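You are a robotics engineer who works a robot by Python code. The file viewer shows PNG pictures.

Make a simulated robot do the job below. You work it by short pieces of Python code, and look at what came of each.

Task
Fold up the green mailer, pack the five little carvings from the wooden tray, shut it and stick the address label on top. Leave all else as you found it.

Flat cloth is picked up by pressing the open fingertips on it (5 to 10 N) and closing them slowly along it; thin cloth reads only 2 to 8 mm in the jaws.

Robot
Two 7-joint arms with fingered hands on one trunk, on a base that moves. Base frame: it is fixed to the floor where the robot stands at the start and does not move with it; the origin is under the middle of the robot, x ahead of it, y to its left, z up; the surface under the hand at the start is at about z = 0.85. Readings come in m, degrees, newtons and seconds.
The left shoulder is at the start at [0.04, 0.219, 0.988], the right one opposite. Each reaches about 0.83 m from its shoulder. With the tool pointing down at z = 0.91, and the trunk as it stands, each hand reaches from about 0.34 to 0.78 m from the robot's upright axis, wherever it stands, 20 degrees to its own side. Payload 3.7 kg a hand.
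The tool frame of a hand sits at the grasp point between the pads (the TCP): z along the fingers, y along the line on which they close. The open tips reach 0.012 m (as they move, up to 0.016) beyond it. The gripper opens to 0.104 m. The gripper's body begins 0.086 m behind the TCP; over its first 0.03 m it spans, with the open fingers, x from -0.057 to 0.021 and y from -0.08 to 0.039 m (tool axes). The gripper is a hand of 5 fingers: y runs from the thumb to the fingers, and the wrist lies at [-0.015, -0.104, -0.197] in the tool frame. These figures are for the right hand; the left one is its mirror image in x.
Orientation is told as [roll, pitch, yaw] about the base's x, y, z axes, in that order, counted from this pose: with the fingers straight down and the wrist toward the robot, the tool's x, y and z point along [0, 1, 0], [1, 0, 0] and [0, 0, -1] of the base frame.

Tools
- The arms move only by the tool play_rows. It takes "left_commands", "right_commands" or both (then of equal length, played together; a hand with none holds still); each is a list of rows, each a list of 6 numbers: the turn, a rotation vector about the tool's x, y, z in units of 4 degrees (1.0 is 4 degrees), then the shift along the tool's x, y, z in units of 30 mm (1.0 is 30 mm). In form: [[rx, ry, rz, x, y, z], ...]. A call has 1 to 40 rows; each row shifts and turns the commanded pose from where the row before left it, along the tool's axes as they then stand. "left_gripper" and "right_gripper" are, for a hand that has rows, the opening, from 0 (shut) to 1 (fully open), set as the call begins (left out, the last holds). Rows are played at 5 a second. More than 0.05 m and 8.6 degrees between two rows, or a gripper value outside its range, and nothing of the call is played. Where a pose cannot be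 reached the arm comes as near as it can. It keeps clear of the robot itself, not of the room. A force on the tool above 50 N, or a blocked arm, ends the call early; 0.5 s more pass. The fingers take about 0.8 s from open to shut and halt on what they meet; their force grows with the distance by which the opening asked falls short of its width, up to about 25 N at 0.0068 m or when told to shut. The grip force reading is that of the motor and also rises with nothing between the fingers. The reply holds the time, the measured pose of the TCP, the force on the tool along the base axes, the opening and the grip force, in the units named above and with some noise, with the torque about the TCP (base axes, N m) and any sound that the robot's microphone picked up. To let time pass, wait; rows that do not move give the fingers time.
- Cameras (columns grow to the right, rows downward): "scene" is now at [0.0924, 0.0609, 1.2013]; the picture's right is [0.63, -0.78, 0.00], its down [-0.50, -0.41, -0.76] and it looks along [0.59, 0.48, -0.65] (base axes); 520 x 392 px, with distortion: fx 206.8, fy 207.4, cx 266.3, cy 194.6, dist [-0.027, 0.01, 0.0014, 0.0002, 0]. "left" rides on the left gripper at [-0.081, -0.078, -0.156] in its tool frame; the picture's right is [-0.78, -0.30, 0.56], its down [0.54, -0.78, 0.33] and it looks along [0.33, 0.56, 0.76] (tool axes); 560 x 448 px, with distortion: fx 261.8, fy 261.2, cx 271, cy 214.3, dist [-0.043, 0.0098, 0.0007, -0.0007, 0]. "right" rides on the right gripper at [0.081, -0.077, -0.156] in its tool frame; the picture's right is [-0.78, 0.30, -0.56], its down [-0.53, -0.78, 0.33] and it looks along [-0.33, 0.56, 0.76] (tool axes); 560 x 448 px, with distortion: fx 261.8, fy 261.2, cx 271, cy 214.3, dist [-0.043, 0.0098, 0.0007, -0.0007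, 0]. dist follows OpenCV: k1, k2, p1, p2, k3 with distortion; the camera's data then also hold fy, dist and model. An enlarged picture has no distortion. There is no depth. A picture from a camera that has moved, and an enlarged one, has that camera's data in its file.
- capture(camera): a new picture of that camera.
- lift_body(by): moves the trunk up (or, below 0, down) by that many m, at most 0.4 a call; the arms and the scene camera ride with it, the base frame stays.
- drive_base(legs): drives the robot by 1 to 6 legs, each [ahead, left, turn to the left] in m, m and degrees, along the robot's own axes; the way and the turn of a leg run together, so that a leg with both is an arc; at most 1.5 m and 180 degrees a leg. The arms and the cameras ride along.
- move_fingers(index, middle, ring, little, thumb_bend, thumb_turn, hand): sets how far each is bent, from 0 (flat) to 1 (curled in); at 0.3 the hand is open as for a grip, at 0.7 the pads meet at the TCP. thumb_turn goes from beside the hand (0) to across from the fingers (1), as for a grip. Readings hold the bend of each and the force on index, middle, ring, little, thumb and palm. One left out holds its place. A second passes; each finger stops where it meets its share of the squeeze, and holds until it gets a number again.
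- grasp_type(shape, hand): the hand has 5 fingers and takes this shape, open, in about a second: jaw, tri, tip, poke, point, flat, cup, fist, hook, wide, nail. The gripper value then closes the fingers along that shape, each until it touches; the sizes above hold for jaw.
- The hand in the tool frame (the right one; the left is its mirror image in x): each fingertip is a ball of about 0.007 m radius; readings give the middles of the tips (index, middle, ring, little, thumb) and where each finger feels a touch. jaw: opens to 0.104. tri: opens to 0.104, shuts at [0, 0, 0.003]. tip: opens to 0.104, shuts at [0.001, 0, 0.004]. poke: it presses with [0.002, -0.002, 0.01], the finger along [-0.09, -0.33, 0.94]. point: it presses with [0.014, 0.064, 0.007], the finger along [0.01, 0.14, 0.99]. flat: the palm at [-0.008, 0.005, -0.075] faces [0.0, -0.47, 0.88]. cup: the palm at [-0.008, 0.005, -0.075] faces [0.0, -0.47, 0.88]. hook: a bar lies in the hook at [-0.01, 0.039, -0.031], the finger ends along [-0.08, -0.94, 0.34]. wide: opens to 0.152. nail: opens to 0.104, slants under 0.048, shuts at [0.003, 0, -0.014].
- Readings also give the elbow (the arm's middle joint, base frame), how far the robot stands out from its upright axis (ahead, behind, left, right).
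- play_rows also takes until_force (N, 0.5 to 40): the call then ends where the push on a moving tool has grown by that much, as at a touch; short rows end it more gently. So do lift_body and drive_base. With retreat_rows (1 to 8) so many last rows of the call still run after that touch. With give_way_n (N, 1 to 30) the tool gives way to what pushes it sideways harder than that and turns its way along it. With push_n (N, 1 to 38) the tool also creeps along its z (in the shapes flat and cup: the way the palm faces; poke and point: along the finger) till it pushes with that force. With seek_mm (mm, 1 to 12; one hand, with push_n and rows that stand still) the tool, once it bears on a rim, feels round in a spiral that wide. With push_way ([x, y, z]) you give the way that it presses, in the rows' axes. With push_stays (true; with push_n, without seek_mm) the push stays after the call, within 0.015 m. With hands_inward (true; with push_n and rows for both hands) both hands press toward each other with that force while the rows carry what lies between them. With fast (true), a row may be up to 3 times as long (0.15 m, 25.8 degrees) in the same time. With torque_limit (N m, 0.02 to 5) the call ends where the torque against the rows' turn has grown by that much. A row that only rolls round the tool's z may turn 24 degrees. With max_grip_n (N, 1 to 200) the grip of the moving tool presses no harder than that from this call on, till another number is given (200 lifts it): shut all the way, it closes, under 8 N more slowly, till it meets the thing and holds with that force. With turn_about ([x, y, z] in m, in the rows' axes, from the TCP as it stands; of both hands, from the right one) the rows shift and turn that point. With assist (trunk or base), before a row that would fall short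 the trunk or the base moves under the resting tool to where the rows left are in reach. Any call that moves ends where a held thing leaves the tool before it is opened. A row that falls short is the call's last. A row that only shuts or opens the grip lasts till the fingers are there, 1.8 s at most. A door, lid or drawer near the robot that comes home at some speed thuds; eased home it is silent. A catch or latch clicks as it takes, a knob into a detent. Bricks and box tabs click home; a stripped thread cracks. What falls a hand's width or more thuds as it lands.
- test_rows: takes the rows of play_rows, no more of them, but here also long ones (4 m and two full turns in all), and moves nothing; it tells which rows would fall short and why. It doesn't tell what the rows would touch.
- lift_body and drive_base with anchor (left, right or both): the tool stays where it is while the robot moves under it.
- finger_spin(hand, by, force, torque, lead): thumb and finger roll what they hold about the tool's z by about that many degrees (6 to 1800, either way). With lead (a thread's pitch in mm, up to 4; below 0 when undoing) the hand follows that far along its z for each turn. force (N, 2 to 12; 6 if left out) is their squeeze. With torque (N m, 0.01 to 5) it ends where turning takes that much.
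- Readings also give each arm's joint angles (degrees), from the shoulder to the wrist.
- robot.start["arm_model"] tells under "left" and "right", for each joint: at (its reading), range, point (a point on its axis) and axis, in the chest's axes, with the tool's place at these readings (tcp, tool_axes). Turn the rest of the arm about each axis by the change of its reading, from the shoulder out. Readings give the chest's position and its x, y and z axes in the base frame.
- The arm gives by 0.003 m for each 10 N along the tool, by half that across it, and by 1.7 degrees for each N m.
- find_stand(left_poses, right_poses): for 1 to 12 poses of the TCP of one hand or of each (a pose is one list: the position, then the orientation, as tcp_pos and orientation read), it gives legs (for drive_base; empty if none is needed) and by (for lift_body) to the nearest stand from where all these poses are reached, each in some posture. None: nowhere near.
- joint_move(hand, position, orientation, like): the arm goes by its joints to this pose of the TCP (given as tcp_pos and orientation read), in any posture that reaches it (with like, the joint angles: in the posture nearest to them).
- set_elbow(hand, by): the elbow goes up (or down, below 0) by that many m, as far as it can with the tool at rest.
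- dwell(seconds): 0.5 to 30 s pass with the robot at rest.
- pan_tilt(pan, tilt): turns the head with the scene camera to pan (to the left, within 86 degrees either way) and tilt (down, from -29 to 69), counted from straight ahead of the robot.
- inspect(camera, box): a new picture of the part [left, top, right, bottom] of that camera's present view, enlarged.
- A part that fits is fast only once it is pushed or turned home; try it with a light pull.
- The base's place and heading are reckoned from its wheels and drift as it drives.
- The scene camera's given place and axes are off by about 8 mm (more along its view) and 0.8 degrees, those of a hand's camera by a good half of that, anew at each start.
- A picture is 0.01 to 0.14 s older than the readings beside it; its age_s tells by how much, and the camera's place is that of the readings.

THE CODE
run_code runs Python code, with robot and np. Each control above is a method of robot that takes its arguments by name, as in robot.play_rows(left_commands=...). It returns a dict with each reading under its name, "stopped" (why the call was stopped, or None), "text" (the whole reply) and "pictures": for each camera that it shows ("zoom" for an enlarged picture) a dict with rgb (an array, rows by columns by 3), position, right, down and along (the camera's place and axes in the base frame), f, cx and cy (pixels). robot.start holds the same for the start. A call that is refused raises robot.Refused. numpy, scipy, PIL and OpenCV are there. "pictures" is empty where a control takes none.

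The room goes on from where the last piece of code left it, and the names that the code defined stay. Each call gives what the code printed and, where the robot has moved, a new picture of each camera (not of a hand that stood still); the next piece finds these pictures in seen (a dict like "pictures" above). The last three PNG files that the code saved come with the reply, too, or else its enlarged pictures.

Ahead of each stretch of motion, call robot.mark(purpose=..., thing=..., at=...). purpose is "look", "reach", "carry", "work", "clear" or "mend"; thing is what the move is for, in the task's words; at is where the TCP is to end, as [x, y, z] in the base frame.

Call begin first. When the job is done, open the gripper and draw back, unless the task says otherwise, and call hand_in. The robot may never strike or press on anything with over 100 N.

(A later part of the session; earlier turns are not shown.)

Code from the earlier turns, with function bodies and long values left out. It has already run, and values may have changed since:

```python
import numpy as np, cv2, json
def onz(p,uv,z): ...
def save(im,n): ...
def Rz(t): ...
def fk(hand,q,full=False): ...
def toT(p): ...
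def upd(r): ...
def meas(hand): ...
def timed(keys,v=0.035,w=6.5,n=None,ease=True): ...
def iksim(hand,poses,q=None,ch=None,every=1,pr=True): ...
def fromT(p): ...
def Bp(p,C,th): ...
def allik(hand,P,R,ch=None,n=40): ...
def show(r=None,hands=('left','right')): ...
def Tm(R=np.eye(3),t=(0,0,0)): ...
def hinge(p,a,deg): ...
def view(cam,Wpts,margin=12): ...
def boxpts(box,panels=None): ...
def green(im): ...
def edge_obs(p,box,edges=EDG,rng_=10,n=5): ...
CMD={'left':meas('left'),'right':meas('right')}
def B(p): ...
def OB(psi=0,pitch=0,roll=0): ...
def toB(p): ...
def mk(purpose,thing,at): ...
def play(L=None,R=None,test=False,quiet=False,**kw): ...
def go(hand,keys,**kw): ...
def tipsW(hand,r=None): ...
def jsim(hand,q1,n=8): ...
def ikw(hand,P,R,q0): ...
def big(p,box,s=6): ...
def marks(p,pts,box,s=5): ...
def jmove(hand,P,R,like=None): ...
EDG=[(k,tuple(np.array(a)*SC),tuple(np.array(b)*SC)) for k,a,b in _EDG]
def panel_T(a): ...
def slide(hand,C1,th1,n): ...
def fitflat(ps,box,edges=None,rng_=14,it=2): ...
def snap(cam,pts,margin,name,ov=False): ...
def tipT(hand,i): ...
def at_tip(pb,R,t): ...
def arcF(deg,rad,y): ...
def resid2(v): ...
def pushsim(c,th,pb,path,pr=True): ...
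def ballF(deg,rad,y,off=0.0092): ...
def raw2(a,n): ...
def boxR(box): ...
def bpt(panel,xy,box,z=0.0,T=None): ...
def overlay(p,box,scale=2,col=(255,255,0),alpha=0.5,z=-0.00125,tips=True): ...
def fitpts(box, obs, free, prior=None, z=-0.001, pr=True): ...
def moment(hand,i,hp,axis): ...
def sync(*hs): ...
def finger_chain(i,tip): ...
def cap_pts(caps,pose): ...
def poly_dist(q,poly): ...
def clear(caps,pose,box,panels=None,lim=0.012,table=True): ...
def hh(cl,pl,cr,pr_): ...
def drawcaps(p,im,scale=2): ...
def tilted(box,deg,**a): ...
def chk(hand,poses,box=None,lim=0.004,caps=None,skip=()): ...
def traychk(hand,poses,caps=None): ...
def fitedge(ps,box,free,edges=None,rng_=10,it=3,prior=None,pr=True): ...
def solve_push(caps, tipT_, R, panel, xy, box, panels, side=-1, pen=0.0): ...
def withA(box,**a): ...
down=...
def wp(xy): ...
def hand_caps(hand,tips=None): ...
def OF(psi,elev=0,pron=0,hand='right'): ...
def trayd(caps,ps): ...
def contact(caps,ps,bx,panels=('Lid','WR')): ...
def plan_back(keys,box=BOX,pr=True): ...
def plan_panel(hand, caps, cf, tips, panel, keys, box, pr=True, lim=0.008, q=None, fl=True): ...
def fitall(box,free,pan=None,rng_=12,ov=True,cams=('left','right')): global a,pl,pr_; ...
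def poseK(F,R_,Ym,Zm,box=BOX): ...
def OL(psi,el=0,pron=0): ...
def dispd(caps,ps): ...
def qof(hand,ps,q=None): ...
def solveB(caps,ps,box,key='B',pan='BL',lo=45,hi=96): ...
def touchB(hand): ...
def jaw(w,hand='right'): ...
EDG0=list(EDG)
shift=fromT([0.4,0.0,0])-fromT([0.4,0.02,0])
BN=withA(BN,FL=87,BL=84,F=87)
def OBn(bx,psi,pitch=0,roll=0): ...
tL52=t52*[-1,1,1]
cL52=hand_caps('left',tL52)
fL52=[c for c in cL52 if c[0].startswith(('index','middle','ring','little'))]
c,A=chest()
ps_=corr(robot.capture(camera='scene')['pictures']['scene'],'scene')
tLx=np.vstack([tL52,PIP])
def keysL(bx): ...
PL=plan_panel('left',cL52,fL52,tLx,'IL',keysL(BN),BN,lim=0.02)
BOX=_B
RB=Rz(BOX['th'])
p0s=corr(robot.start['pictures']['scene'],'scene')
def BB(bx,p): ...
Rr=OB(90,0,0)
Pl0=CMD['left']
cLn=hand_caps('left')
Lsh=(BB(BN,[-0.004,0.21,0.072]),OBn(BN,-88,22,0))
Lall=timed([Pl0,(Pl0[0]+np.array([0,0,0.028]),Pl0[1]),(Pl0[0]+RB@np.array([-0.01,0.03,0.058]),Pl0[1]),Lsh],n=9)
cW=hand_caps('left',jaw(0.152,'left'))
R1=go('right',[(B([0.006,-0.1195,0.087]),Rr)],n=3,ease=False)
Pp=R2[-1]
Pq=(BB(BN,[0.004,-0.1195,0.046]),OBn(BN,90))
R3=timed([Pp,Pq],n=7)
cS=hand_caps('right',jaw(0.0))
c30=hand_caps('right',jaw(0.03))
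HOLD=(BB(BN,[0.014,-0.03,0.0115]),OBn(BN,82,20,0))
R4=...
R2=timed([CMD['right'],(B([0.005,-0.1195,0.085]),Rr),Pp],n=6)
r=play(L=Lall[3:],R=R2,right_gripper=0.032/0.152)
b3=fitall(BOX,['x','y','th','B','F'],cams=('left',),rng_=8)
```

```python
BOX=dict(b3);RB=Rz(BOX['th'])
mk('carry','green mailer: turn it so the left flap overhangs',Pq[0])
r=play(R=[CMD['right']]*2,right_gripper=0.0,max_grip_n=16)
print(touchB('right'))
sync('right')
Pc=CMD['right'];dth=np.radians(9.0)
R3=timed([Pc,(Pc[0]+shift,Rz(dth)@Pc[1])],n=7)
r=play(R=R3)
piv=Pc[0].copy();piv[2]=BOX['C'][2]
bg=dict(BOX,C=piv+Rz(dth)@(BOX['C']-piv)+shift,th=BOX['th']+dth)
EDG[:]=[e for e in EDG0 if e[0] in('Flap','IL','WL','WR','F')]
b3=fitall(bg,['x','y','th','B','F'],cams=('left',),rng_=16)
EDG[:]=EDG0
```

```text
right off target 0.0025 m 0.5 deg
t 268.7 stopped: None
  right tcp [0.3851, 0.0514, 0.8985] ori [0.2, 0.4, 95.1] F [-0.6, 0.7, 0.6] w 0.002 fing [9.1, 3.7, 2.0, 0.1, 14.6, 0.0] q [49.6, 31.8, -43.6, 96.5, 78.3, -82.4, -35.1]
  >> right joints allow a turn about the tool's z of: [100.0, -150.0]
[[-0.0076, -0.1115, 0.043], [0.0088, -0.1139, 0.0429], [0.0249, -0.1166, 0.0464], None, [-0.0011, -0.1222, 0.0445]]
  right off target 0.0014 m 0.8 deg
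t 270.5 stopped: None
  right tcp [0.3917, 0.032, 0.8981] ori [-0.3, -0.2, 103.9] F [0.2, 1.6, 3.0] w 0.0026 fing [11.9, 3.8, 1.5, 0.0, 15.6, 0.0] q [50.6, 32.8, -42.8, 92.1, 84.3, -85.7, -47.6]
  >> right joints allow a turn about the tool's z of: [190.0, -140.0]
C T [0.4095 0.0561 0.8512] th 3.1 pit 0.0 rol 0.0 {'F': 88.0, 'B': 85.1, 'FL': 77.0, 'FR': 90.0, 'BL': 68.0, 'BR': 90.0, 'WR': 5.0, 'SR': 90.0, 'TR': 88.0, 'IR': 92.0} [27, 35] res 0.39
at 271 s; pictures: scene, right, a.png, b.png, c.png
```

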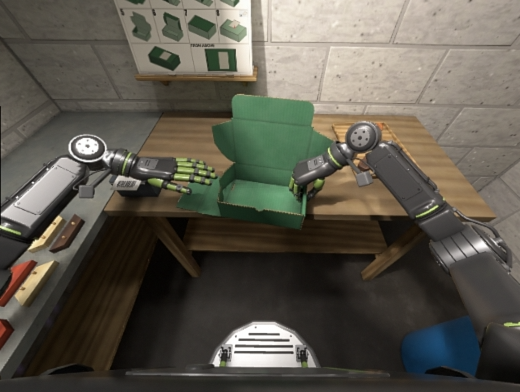

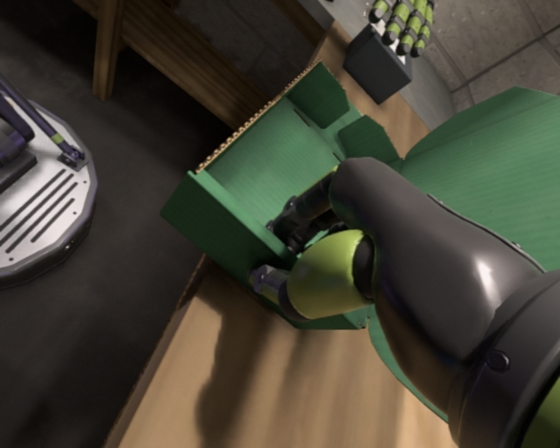

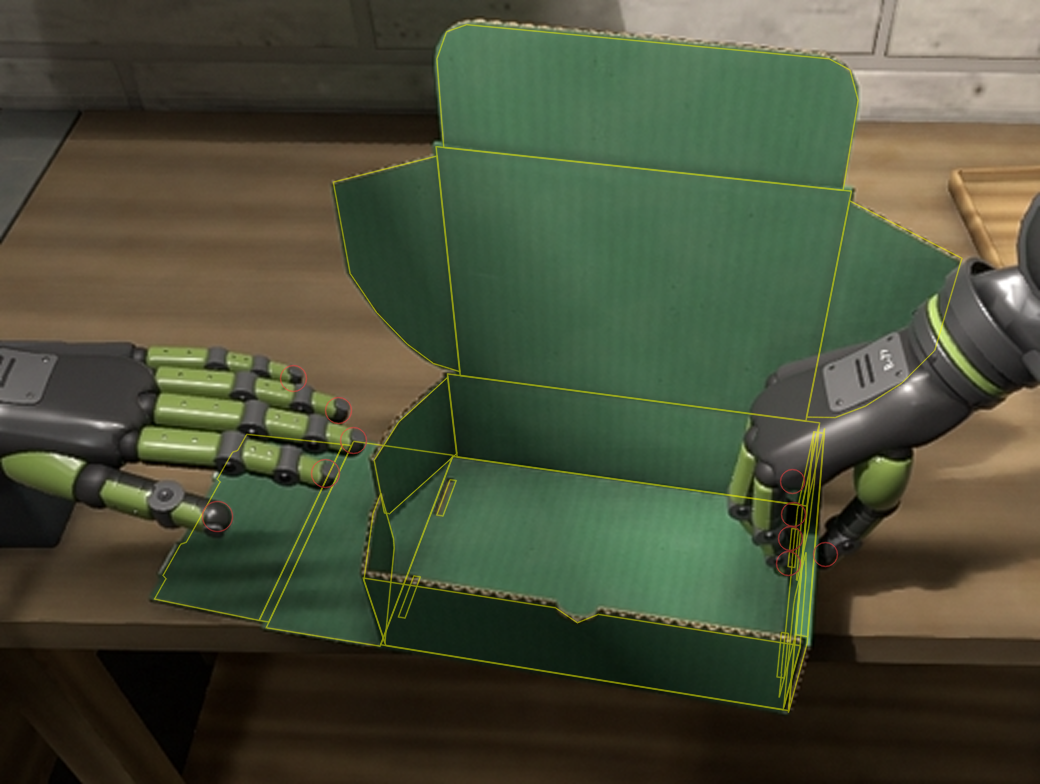

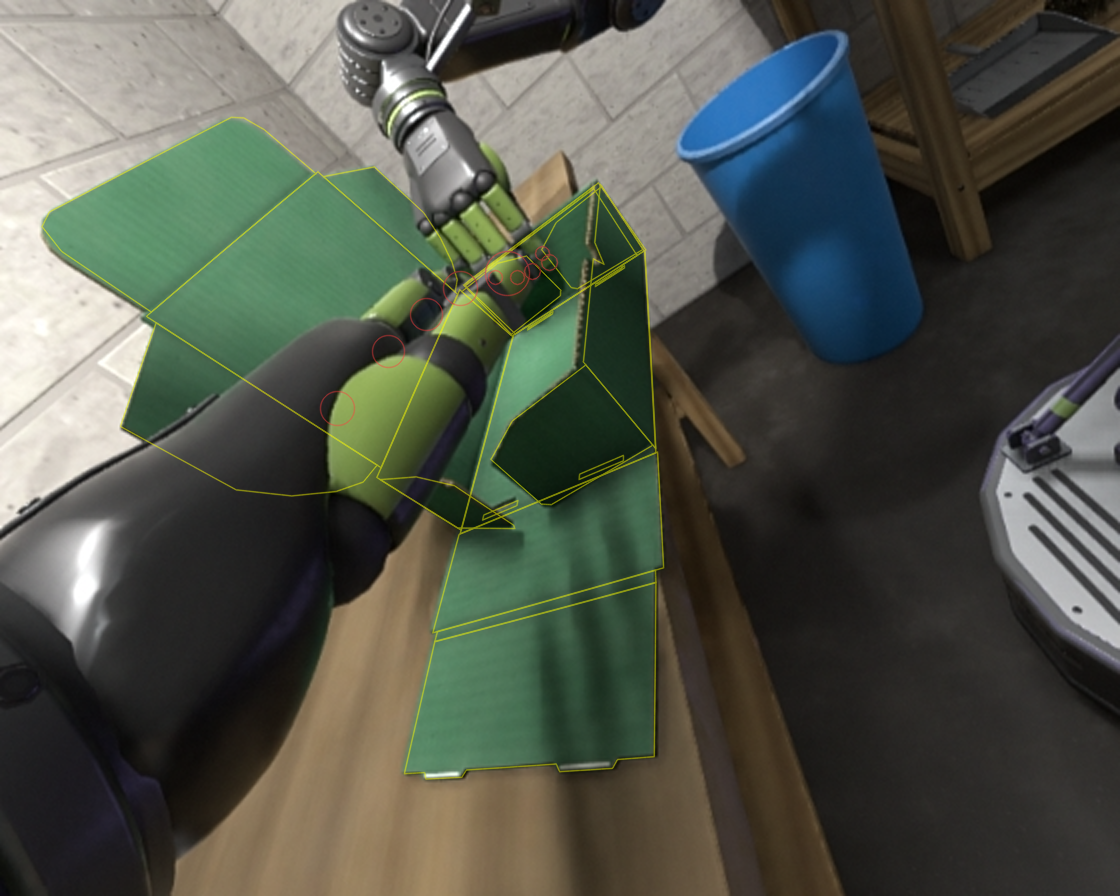

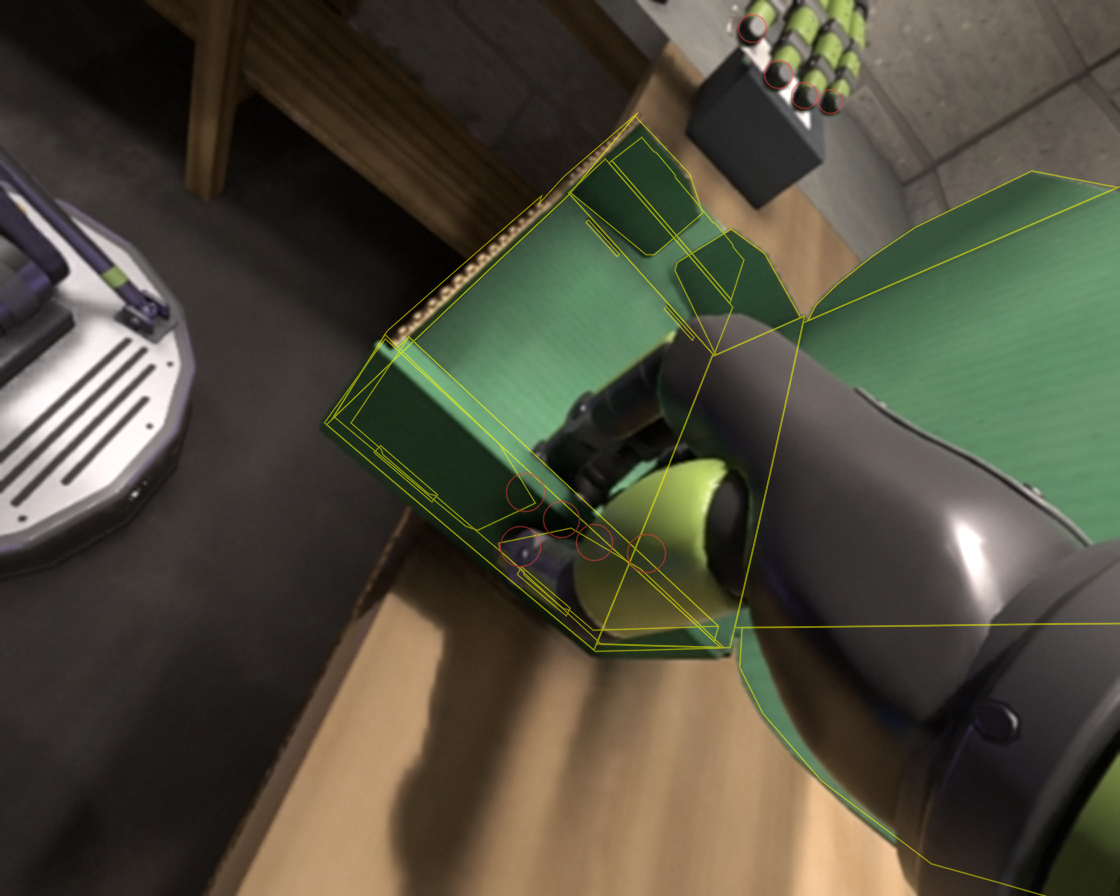

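```python
BOX=dict(b3);RB=Rz(BOX['th']);print(touchB('right'))
tt=touchB('right');pv=B([(tt[0][0]+tt[4][0])/2,-0.1165,0]);dth=np.radians(14.8)-BOX['th']
BN=withA(dict(BOX,C=pv+Rz(dth)@(BOX['C']-pv),th=BOX['th']+dth))
print(toT(BN['C']),[np.round(toT(bpt('IL',xy,BN)),3) for xy in((-0.07,0.261),(0.07,0.261))],[np.round(toT(BB(BN,[-0.076,y,0])),3) for y in (-0.118,0.118)])
def tipat(bx,p,R,t): return (BB(bx,p)-R@t,R)
sync('left')
k1=tipat(BOX,(-0.050,0.082,0.096),OBn(BOX,-84,14),tL52[0]);k2=tipat(BOX,(-0.057,0.074,0.054),OBn(BOX,-85,10),tL52[0])
k3=tipat(BN,(-0.069,0.074,0.054),OBn(BN,-88,10),tL52[0])
La=go('left',[k1,k2],v=0.028);Lb=timed([k2,k3],v=0.011)
chk('left',La,BOX,lim=0.012,caps=cL52);print(clear(cL52,k3,BN,lim=0.02));chk('left',[CMD['left']],BOX,lim=0.03,caps=cW)
chk('left',La[:3],BOX,lim=0.012,caps=hand_caps('left',jaw(0.11,'left')))
print(len(La),len(Lb),np.round(toB(CMD['left'][0]),3),np.round(toB(k1[0]),3))
t=play(L=La+Lb,test=True)
```

```text
[[-0.0081, -0.1111, 0.0425], [0.0084, -0.1115, 0.0434], [0.0258, -0.1112, 0.0469], None, [0.0008, -0.1208, 0.0446]]
[0.3858 0.0586 0.8512] [array([0.308, 0.317, 0.851]), array([0.448, 0.322, 0.851])] [array([ 0.313, -0.062,  0.851]), array([0.306, 0.174, 0.851])]
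left near: clear
[('F', 'index3', 0.3), ('FL', 'thumb3', 14.6)]
left near: clear
left near: clear
7 7 [-0.073  0.206  0.072] [-0.048  0.116  0.092]
TEST 14 rows: every row is in reach
left fingertips at the last pose, as now bent (base frame): [[0.287, 0.143, 0.944], [0.313, 0.139, 0.941], [0.331, 0.154, 0.944], [0.345, 0.184, 0.952], [0.247, 0.175, 0.959]]
at 271 s; pictures: scene
```

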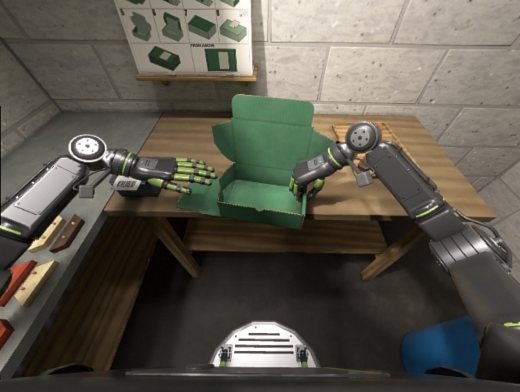

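```python
mk('reach','green mailer: left end of the front wall',k2[0])
r=upd(robot.grasp_type(shape='wide',hand='left'));print(r['stopped'],r['left_fingertips'])
r=play(L=La,left_gripper=0.342,quiet=True);print(r['stopped'],r['left_force'],r['left_finger forces'],r['left_fingertips'])
if r['stopped'] is None and max(r['left_finger forces'])<0.8:
    mk('work','green mailer: turn it so the left flap overhangs',k3[0])
    r=play(L=Lb);print(touchB('left'));show(hands=['right'])
EDG[:]=[e for e in EDG0 if e[0] in('Flap','IL','WL','WR','F')]
b3=fitall(BN,['x','y','th','B','F'],cams=('left',),rng_=16)
EDG[:]=EDG0
```

```text
None [[-0.0059, 0.0828, -0.0148], [0.0112, 0.0861, -0.014], [0.0287, 0.0841, -0.0175], [0.0471, 0.0778, -0.0386], [-0.0107, -0.0741, -0.007]]
None [0.9, 0.2, 0.3] [0.1, 0.1, 0.1, 0.1, 0.0, 0.1] [[-0.0064, 0.0325, 0.0042], [0.0115, 0.0323, 0.0043], [0.0284, 0.034, 0.0003], [0.0432, 0.0356, -0.0126], [-0.0005, -0.04, 0.0049]]
  left off target 0.0025 m 0.3 deg
t 275.6 stopped: None
  left tcp [0.275, 0.2337, 0.9032] ori [0.2, -9.8, -73.1] F [1.2, 0.2, 0.5] w 0.0523 fing [1.4, 0.1, 0.0, 0.1, 0.0, 0.0] q [45.5, 49.3, -48.5, 110.9, 94.8, -66.3, -41.0]
  >> left joints allow a turn about the tool's z of: [160.0, -110.0]
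[[-0.1106, 0.0529, 0.0693], None, None, None, None]
t 275.6 stopped: None
  right tcp [0.3915, 0.0316, 0.8991] ori [-0.4, 0.0, 104.3] F [-1.5, 0.8, 4.4] w 0.0036 fing [8.9, 3.0, 3.7, 3.0, 17.4, 0.0] q [50.8, 32.8, -42.8, 92.2, 84.3, -86.1, -47.6]
  >> left joints allow a turn about the tool's z of: [160.0, -110.0]
C T [0.3843 0.0576 0.8512] th 13.0 pit 0.0 rol 0.0 {'F': 89.0, 'B': 84.2, 'FL': 77.0, 'FR': 90.0, 'BL': 68.0, 'BR': 90.0, 'WR': 5.0, 'SR': 90.0, 'TR': 88.0, 'IR': 92.0} [30, 13] res 0.36
at 276 s; pictures: scene, left, a.png, b.png, c.png
```

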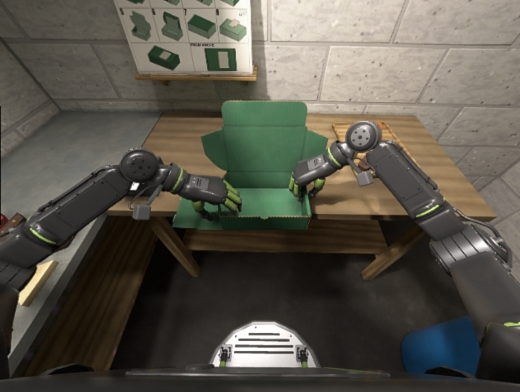

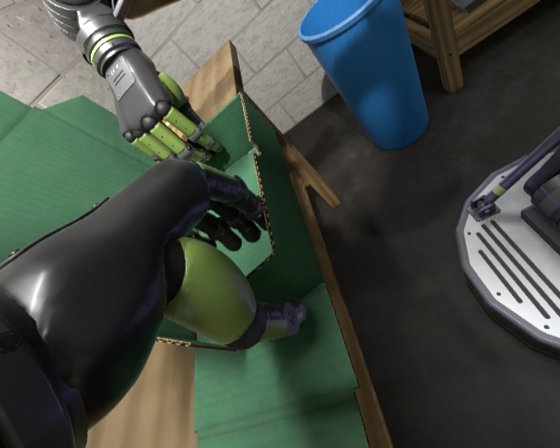

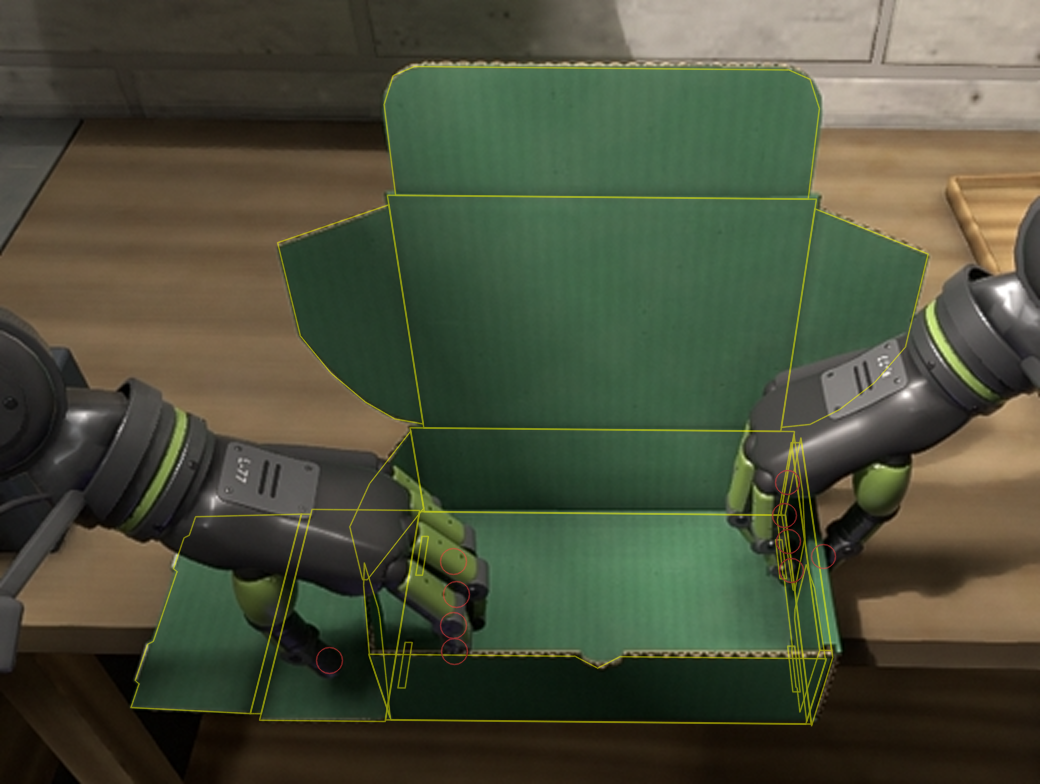

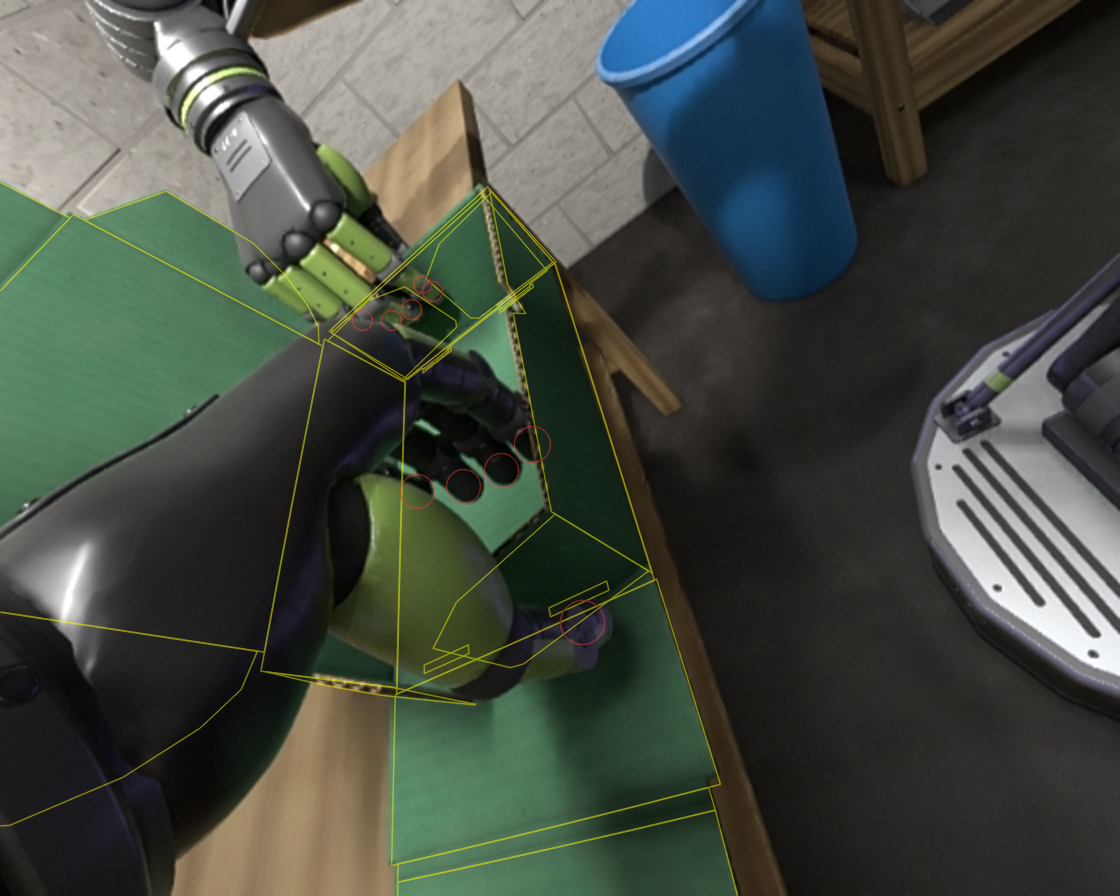

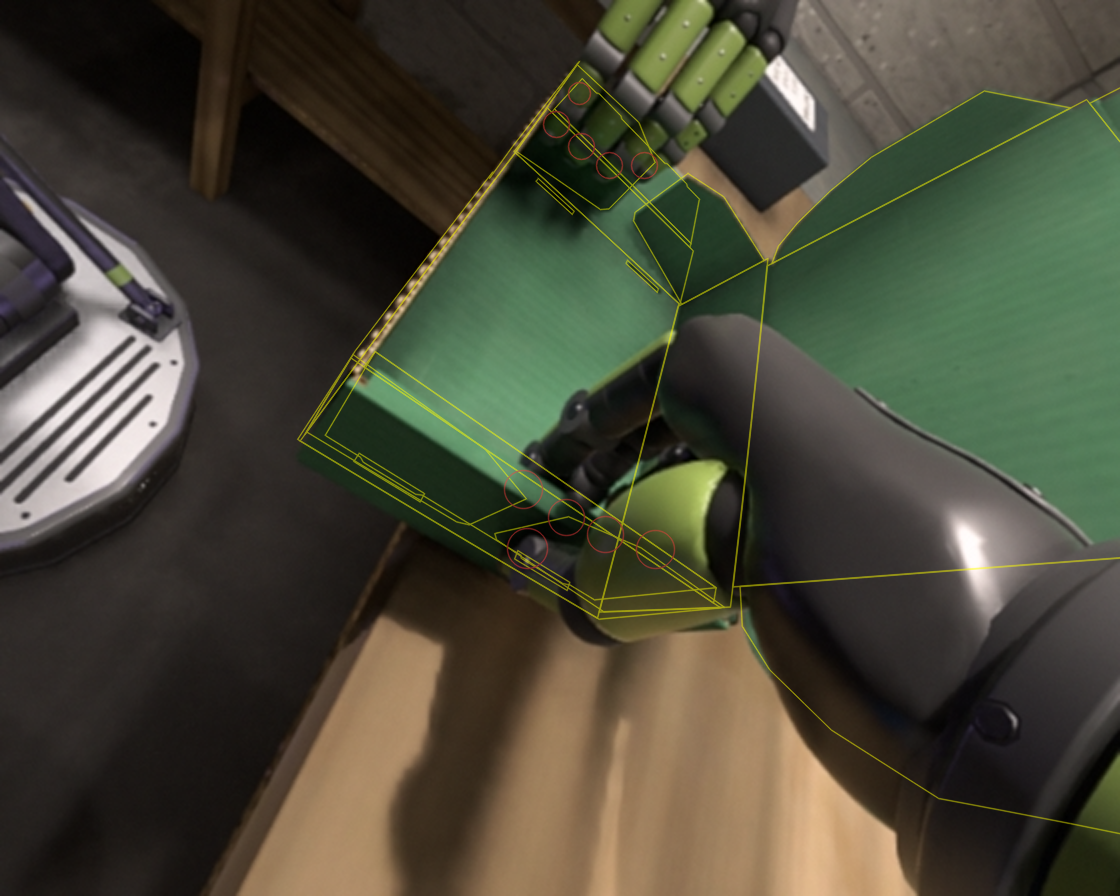

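```python
BOX=dict(b3);RB=Rz(BOX['th'])
sync('left','right');Pr=toB(CMD['right'][0]);print(np.round(Pr,4),np.round(toB(tipsW('left')),3))
Re=OB(-90,10,0)
kl=[at_tip((-0.058,0.078,0.066),OB(-88,10),tL52[0]),at_tip((-0.046,0.092,0.092),OB(-88,11),tL52[0]),at_tip((-0.024,0.165,0.088),Re,tL52[0]),at_tip((0.0,0.180,0.05),Re,tL52[1]),at_tip((0.0,0.174,0.028),Re,tL52[1])]
Ll=go('left',kl,n=12)
HOLD=(B([0.016,-0.028,0.0125]),OB(84,8,0))
kr=[(B([Pr[0],Pr[1]+0.001,0.09]),OB(90,0)),(B([0.008,-0.075,0.1]),OB(87,4)),(B([0.015,-0.031,0.06]),OB(84,8)),(HOLD[0]+[0,0,0.005],HOLD[1])]
Rl=go('right',kr,n=12)
chk('left',Ll[1:],BOX,lim=0.007,caps=cL52);chk('right',Rl[:6],BOX,lim=0.006,caps=c30);chk('right',Rl[6:],BOX,lim=0.006,caps=c30)
print(clear(cS,HOLD,BOX,lim=0.02),[hh(cL52,p,c30,q_)[2] for p,q_ in zip(Ll,Rl)],[dispd(cL52,p)[0] for p in Ll]);print([np.round(toB(p[0]),3).tolist() for p in Rl])
t=play(L=Ll,R=Rl,test=True)
```

```text
[ 0.0039 -0.1156  0.0456] [[-0.067  0.074  0.055]
 [-0.05   0.076  0.054]
 [-0.033  0.076  0.058]
 [-0.02   0.077  0.07 ]
 [-0.066  0.141  0.043]]
left near: clear
right near: clear
right near: {5: [('base', 'thumb3', 0.1), ('table', 'thumb3', 2.6)]}
[('base', 'thumb3', -0.9), ('table', 'thumb3', 1.6), ('B', 'little2', 9.8), ('Lid', 'palm', 10.4)] [123.1, 125.7, 130.0, 130.0, 129.8, 130.2, 132.9, 137.4, 137.6, 138.6, 135.3, 132.0] [0.117, 0.118, 0.123, 0.116, 0.107, 0.099, 0.085, 0.068, 0.054, 0.046, 0.036, 0.028]
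[[0.004, -0.116, 0.054], [0.004, -0.115, 0.071], [0.004, -0.115, 0.088], [0.005, -0.101, 0.097], [0.007, -0.083, 0.1], [0.009, -0.066, 0.098], [0.012, -0.051, 0.089], [0.014, -0.039, 0.076], [0.015, -0.031, 0.06], [0.016, -0.029, 0.042], [0.016, -0.028, 0.026], [0.016, -0.028, 0.017]]
TEST 12 rows: every row is in reach
left fingertips at the last pose, as now bent (base frame): [[0.306, 0.308, 0.879], [0.322, 0.313, 0.879], [0.339, 0.317, 0.883], [0.353, 0.32, 0.895], [0.297, 0.375, 0.868]]
right fingertips at the last pose, as now bent (base frame): [[0.375, 0.126, 0.866], [0.394, 0.128, 0.866], [0.411, 0.13, 0.87], [0.426, 0.129, 0.881], [0.386, 0.108, 0.864]]
at 276 s; pictures: scene
```

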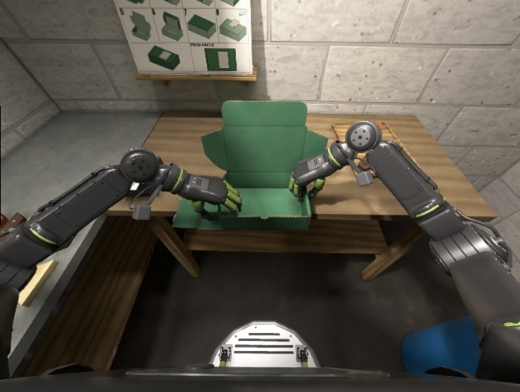

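```python
mk('reach','green mailer: hold its floor, left fingers outside the ears',HOLD[0])
r=play(L=Ll,R=[CMD['right']]+Rl[:-1]+[(HOLD[0]+[0,0,0.006],HOLD[1])],right_gripper=0.03/0.152,max_grip_n=200)
mk('work','green mailer: hold its floor down',HOLD[0])
r=play(R=[CMD['right']]*5,right_gripper=0.0,push_n=14,push_way=down(HOLD[1]),push_stays=True);print(touchB('right'),np.round(toB(tipsW('left')),3))
EDG[:]=[e for e in EDG0 if e[0] in('Flap','IL','WL','WR','F')]
b3=fitall(BOX,['x','y','th','B','F'],cams=('left',),rng_=10)
EDG[:]=EDG0
```

```text
left off target 0.0009 m 0.3 deg
  right off target 0.0036 m 0.5 deg
t 279.6 stopped: None
  left tcp [0.303, 0.3433, 0.8771] ori [-0.2, -10.2, -76.9] F [0.0, -0.1, -0.1] w 0.0517 fing [0.1, 0.1, 0.1, 0.0, 0.0, 0.0] q [44.9, 50.5, -42.9, 88.5, 105.8, -77.9, -67.3]
  right tcp [0.3818, 0.1217, 0.8675] ori [0.4, -7.7, 96.8] F [-0.2, 0.4, 0.6] w 0.0299 fing [0.0, 0.0, 0.0, 0.1, 1.4, 0.0] q [46.7, 23.4, -44.6, 89.0, 77.2, -74.0, -40.6]
  >> left joints allow a turn about the tool's z of: [120.0, -210.0]
  >> right joints allow a turn about the tool's z of: [120.0, -140.0]
  right off target 0.0078 m 0.4 deg
t 282.1 stopped: None
  right tcp [0.3829, 0.1226, 0.8627] ori [0.1, -8.4, 96.9] F [0.0, -0.8, 12.4] w 0.0003 fing [0.0, 0.0, 0.0, 0.1, 0.1, 0.1] q [46.1, 23.2, -44.6, 88.2, 77.2, -73.0, -41.9]
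  >> right joints allow a turn about the tool's z of: [120.0, -140.0]
[] [[-0.019  0.175  0.027]
 [-0.001  0.176  0.027]
 [ 0.016  0.175  0.031]
 [ 0.029  0.175  0.043]
 [-0.013  0.242  0.016]]
C T [0.3888 0.0567 0.8512] th 13.7 pit 0.0 rol 0.0 {'F': 89.0, 'B': 85.3, 'FL': 77.0, 'FR': 90.0, 'BL': 68.0, 'BR': 90.0, 'WR': 5.0, 'SR': 90.0, 'TR': 88.0, 'IR': 92.0} [27, 20] res 0.43
at 282 s; pictures: scene, right, left, a.png, b.png, c.png
```

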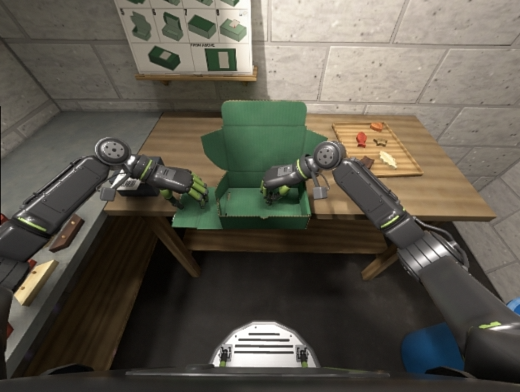

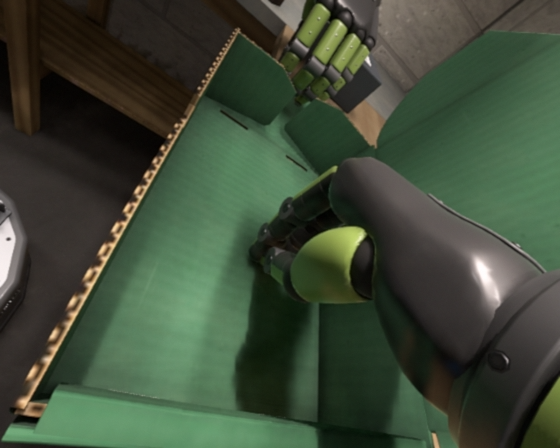

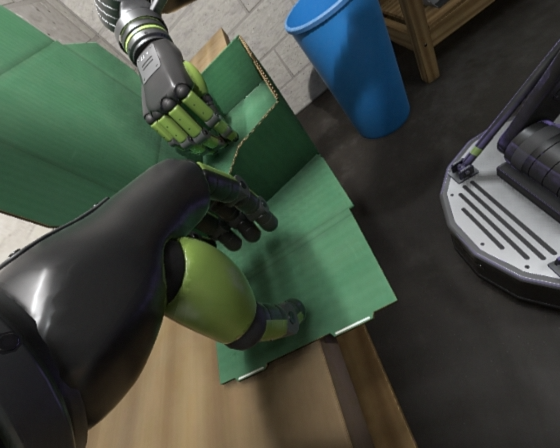

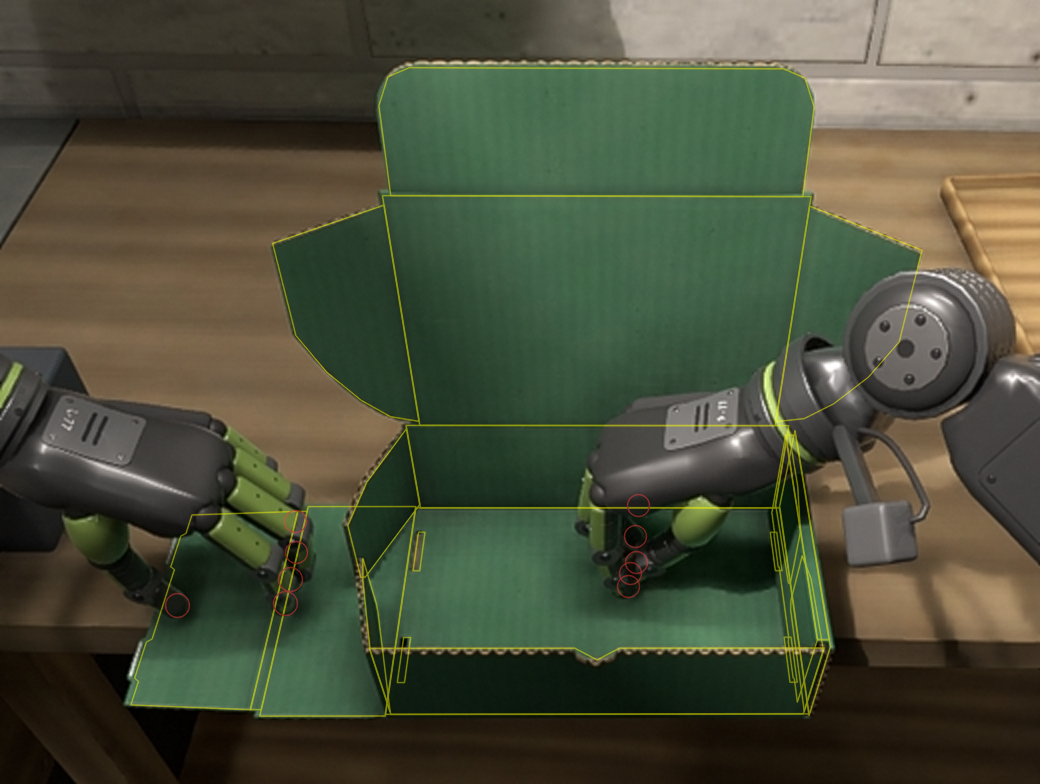

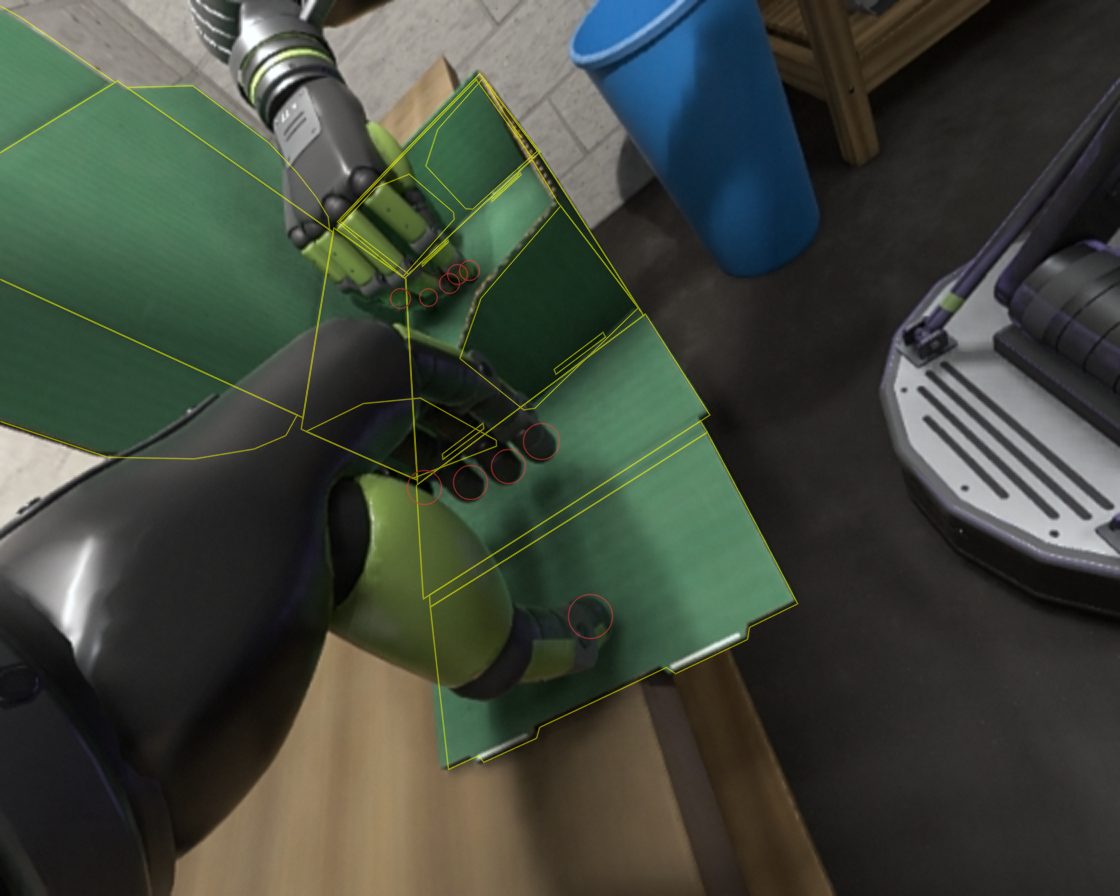

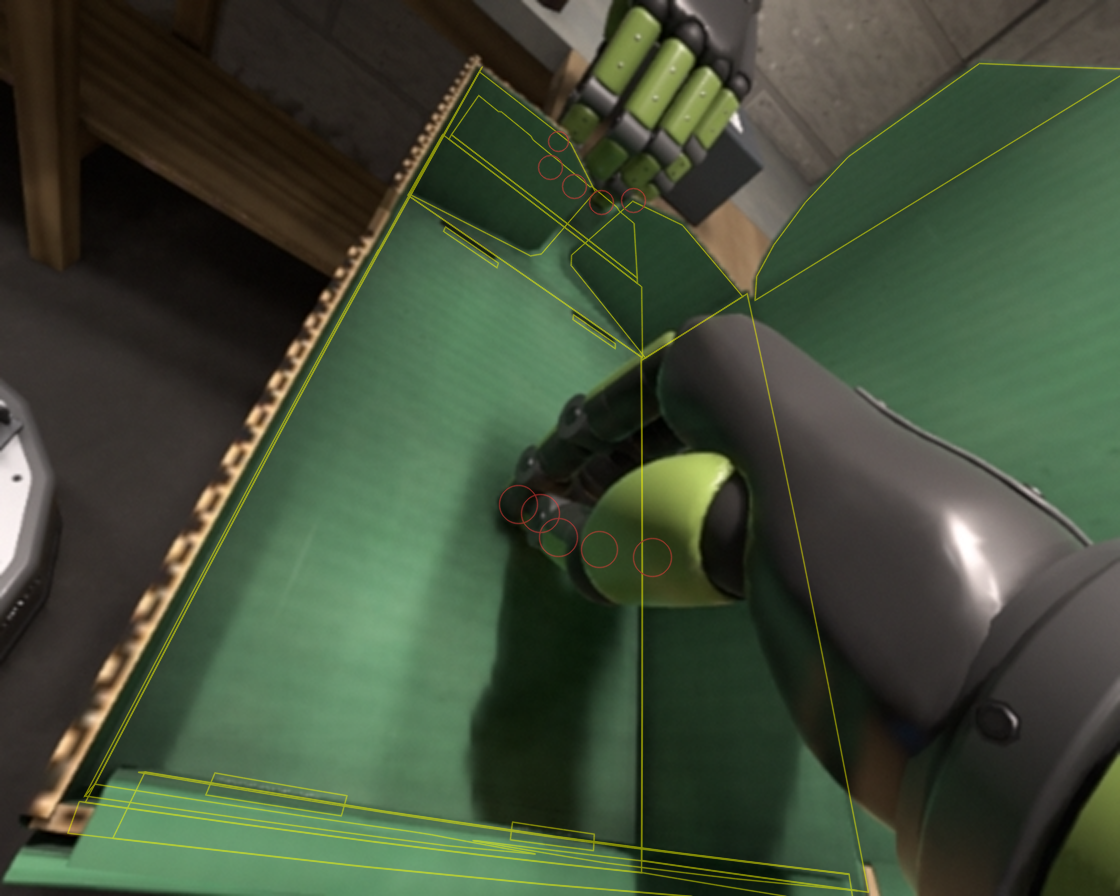

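```python
BOX=dict(b3);RB=Rz(BOX['th']);Re=OB(-90,10,0)
sync('left')
e1=at_tip((0.001,0.118,0.028),Re,tL52[1]);e2=at_tip((0.001,0.152,0.028),Re,tL52[1])
Lpush=go('left',[at_tip((0.001,0.16,0.028),Re,tL52[1]),e1],v=0.014)
Lrel=timed([e1,e2],n=6,ease=False)
def earang(ps,k):
    b=60
    while clear(cL52,ps,withA(BOX,**{k:b}),[k],lim=1,table=False)[0][2]<0 or b<60: b+=1
    b=125
    while b>60 and clear(cL52,ps,withA(BOX,**{k:b}),[k],lim=1,table=False)[0][2]>0: b-=1
    return b
print([(earang(p,'FL'),earang(p,'BL')) for p in Lpush+Lrel])
BXe=withA(BOX,FL=87,BL=84)
PL=plan_panel('left',cL52,fL52,tLx,'IL',keysL(BOX),BXe,lim=0.02,pr=False)
pre=(PL[0][0]+np.array([0,0,-0.008]),PL[0][1])
Ltr=timed([e2,(B([-0.02,0.20,0.036]),OB(-84,11)),(B([-0.095,0.218,0.038]),OB(-62,18)),(B([-0.135,0.235,-0.01]),OB(-41,36)),(B([-0.122,0.24,-0.078]),OB(-29,49)),pre],v=0.032,w=6.5)
chk('left',Ltr,BXe,lim=0.01,caps=cL52);print(len(Lpush),len(Ltr),[dispd(cL52,p) for p in Ltr[::2]])
q=None
for p in Ltr[::2]:
    q,e=qof('left',p,q);el=A@fk('left',q,True)[2][3]+c
    print(np.round(q),'%.3f'%e,'wrist',np.round(toT(p[0]+p[1]@np.array([0.015,-0.104,-0.197])),3),'elbow',np.round(toT(el),3))
print(clear(cL52,pre,BXe,lim=0.03))
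t=play(L=Lpush+Lrel+Ltr,test=True)
```

```text
[(60, 61), (67, 69), (80, 80), (90, 91), (98, 99), (103, 105), (99, 99), (95, 94), (90, 90), (86, 85), (81, 80), (74, 74)]
left near: {13: [('IL', 'middle1', 7.8)], 14: [('IL', 'middle1', 8.0)]}
6 15 [(0.038, 0.137), (0.05, 0.125), (0.076, 0.11), (0.09, 0.083), (0.1, 0.039), (0.097, 0.026), (0.081, 0.04), (0.053, 0.044)]
[ 44.  51. -43.  92. 104. -74. -62.] 0.000 wrist [0.378 0.39  1.059] elbow [0.113 0.508 1.024]
[ 33.  61. -37. 106. 104. -61. -52.] 0.000 wrist [0.315 0.407 1.057] elbow [0.057 0.544 1.037]
[ 15.  76. -30. 120. 107. -39. -46.] 0.000 wrist [0.238 0.42  1.047] elbow [-0.006  0.576  1.085]
[ -6.  90. -28. 127. 140. -10. -77.] 0.000 wrist [0.175 0.429 1.017] elbow [-0.028  0.589  1.155]
[ -48.   72.    8.  127.  158.   -8. -108.] 0.000 wrist [0.123 0.433 0.964] elbow [-0.101  0.574  1.088]
[ -41.   45.    6.  120.  138.  -17. -104.] 0.000 wrist [0.091 0.424 0.895] elbow [-0.176  0.498  0.987]
[ -33.   19.   11.  107.  127.  -34. -109.] 0.000 wrist [0.088 0.41  0.819] elbow [-0.189  0.38   0.905]
[ -24.   16.   11.  102.  118.  -35. -103.] 0.000 wrist [0.129 0.406 0.813] elbow [-0.152  0.364  0.881]
[('IL', 'middle1', 8.0), ('table', 'little3', 12.5)]
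TEST 27 rows: every row is in reach
left fingertips at the last pose, as now bent (base frame): [[0.264, 0.345, 0.789], [0.268, 0.362, 0.789], [0.27, 0.379, 0.793], [0.266, 0.394, 0.802], [0.223, 0.362, 0.738]]
at 282 s; pictures: scene
```

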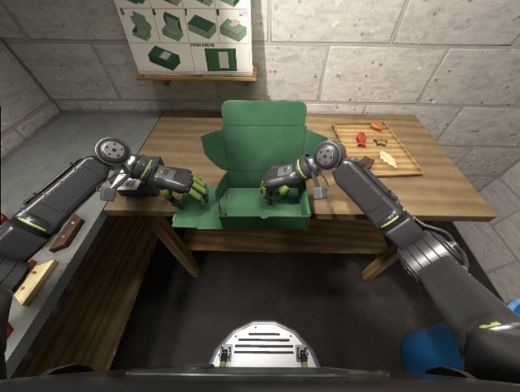

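```python
mk('work','green mailer: set the left ears square',e1[0])
r=play(L=Lpush+Lrel);show(hands=['right']);print(touchB('left'))
EDG[:]=[e for e in EDG0 if e[0] in('Flap','IL','WL','WR','F','FL','BL')]
b3=fitall(withA(BOX,FL=87,BL=84),['x','y','th','B','F','FL','BL'],cams=('left','right'),rng_=10)
EDG[:]=EDG0
q=view('scene',np.array([B([0.1,0.2,0.08]),B([-0.09,0.04,0.0]),B([0.1,0.04,0.08]),B([-0.09,0.2,0.0])]),4)
save(overlay(q,b3),'a.png')
```

```text
left off target 0.0006 m 0.3 deg
t 285.6 stopped: None
  left tcp [0.3115, 0.3215, 0.8771] ori [0.1, -9.9, -76.5] F [0.4, 0.3, 0.6] w 0.0519 fing [0.0, 0.0, 0.0, 0.0, 0.0, 0.0] q [46.4, 48.2, -45.1, 89.6, 103.8, -75.8, -64.1]
  >> left joints allow a turn about the tool's z of: [130.0, -200.0]
t 285.6 stopped: None
  right tcp [0.3829, 0.1225, 0.8627] ori [0.1, -8.5, 96.9] F [-0.8, 0.1, 13.4] w 0.0003 fing [0.0, 0.1, 0.0, 0.0, 0.0, 0.0] q [46.0, 23.2, -44.6, 88.2, 77.3, -72.9, -42.0]
  >> left joints allow a turn about the tool's z of: [130.0, -200.0]
[]
C T [0.3887 0.0576 0.8512] th 13.8 pit 0.0 rol 0.0 {'F': 86.9, 'B': 85.1, 'FL': 80.0, 'FR': 90.0, 'BL': 86.6, 'BR': 90.0, 'WR': 5.0, 'SR': 90.0, 'TR': 88.0, 'IR': 92.0} [29, 25, 26] res 0.58
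at 286 s; pictures: scene, left, b.png, c.png, a.png
```

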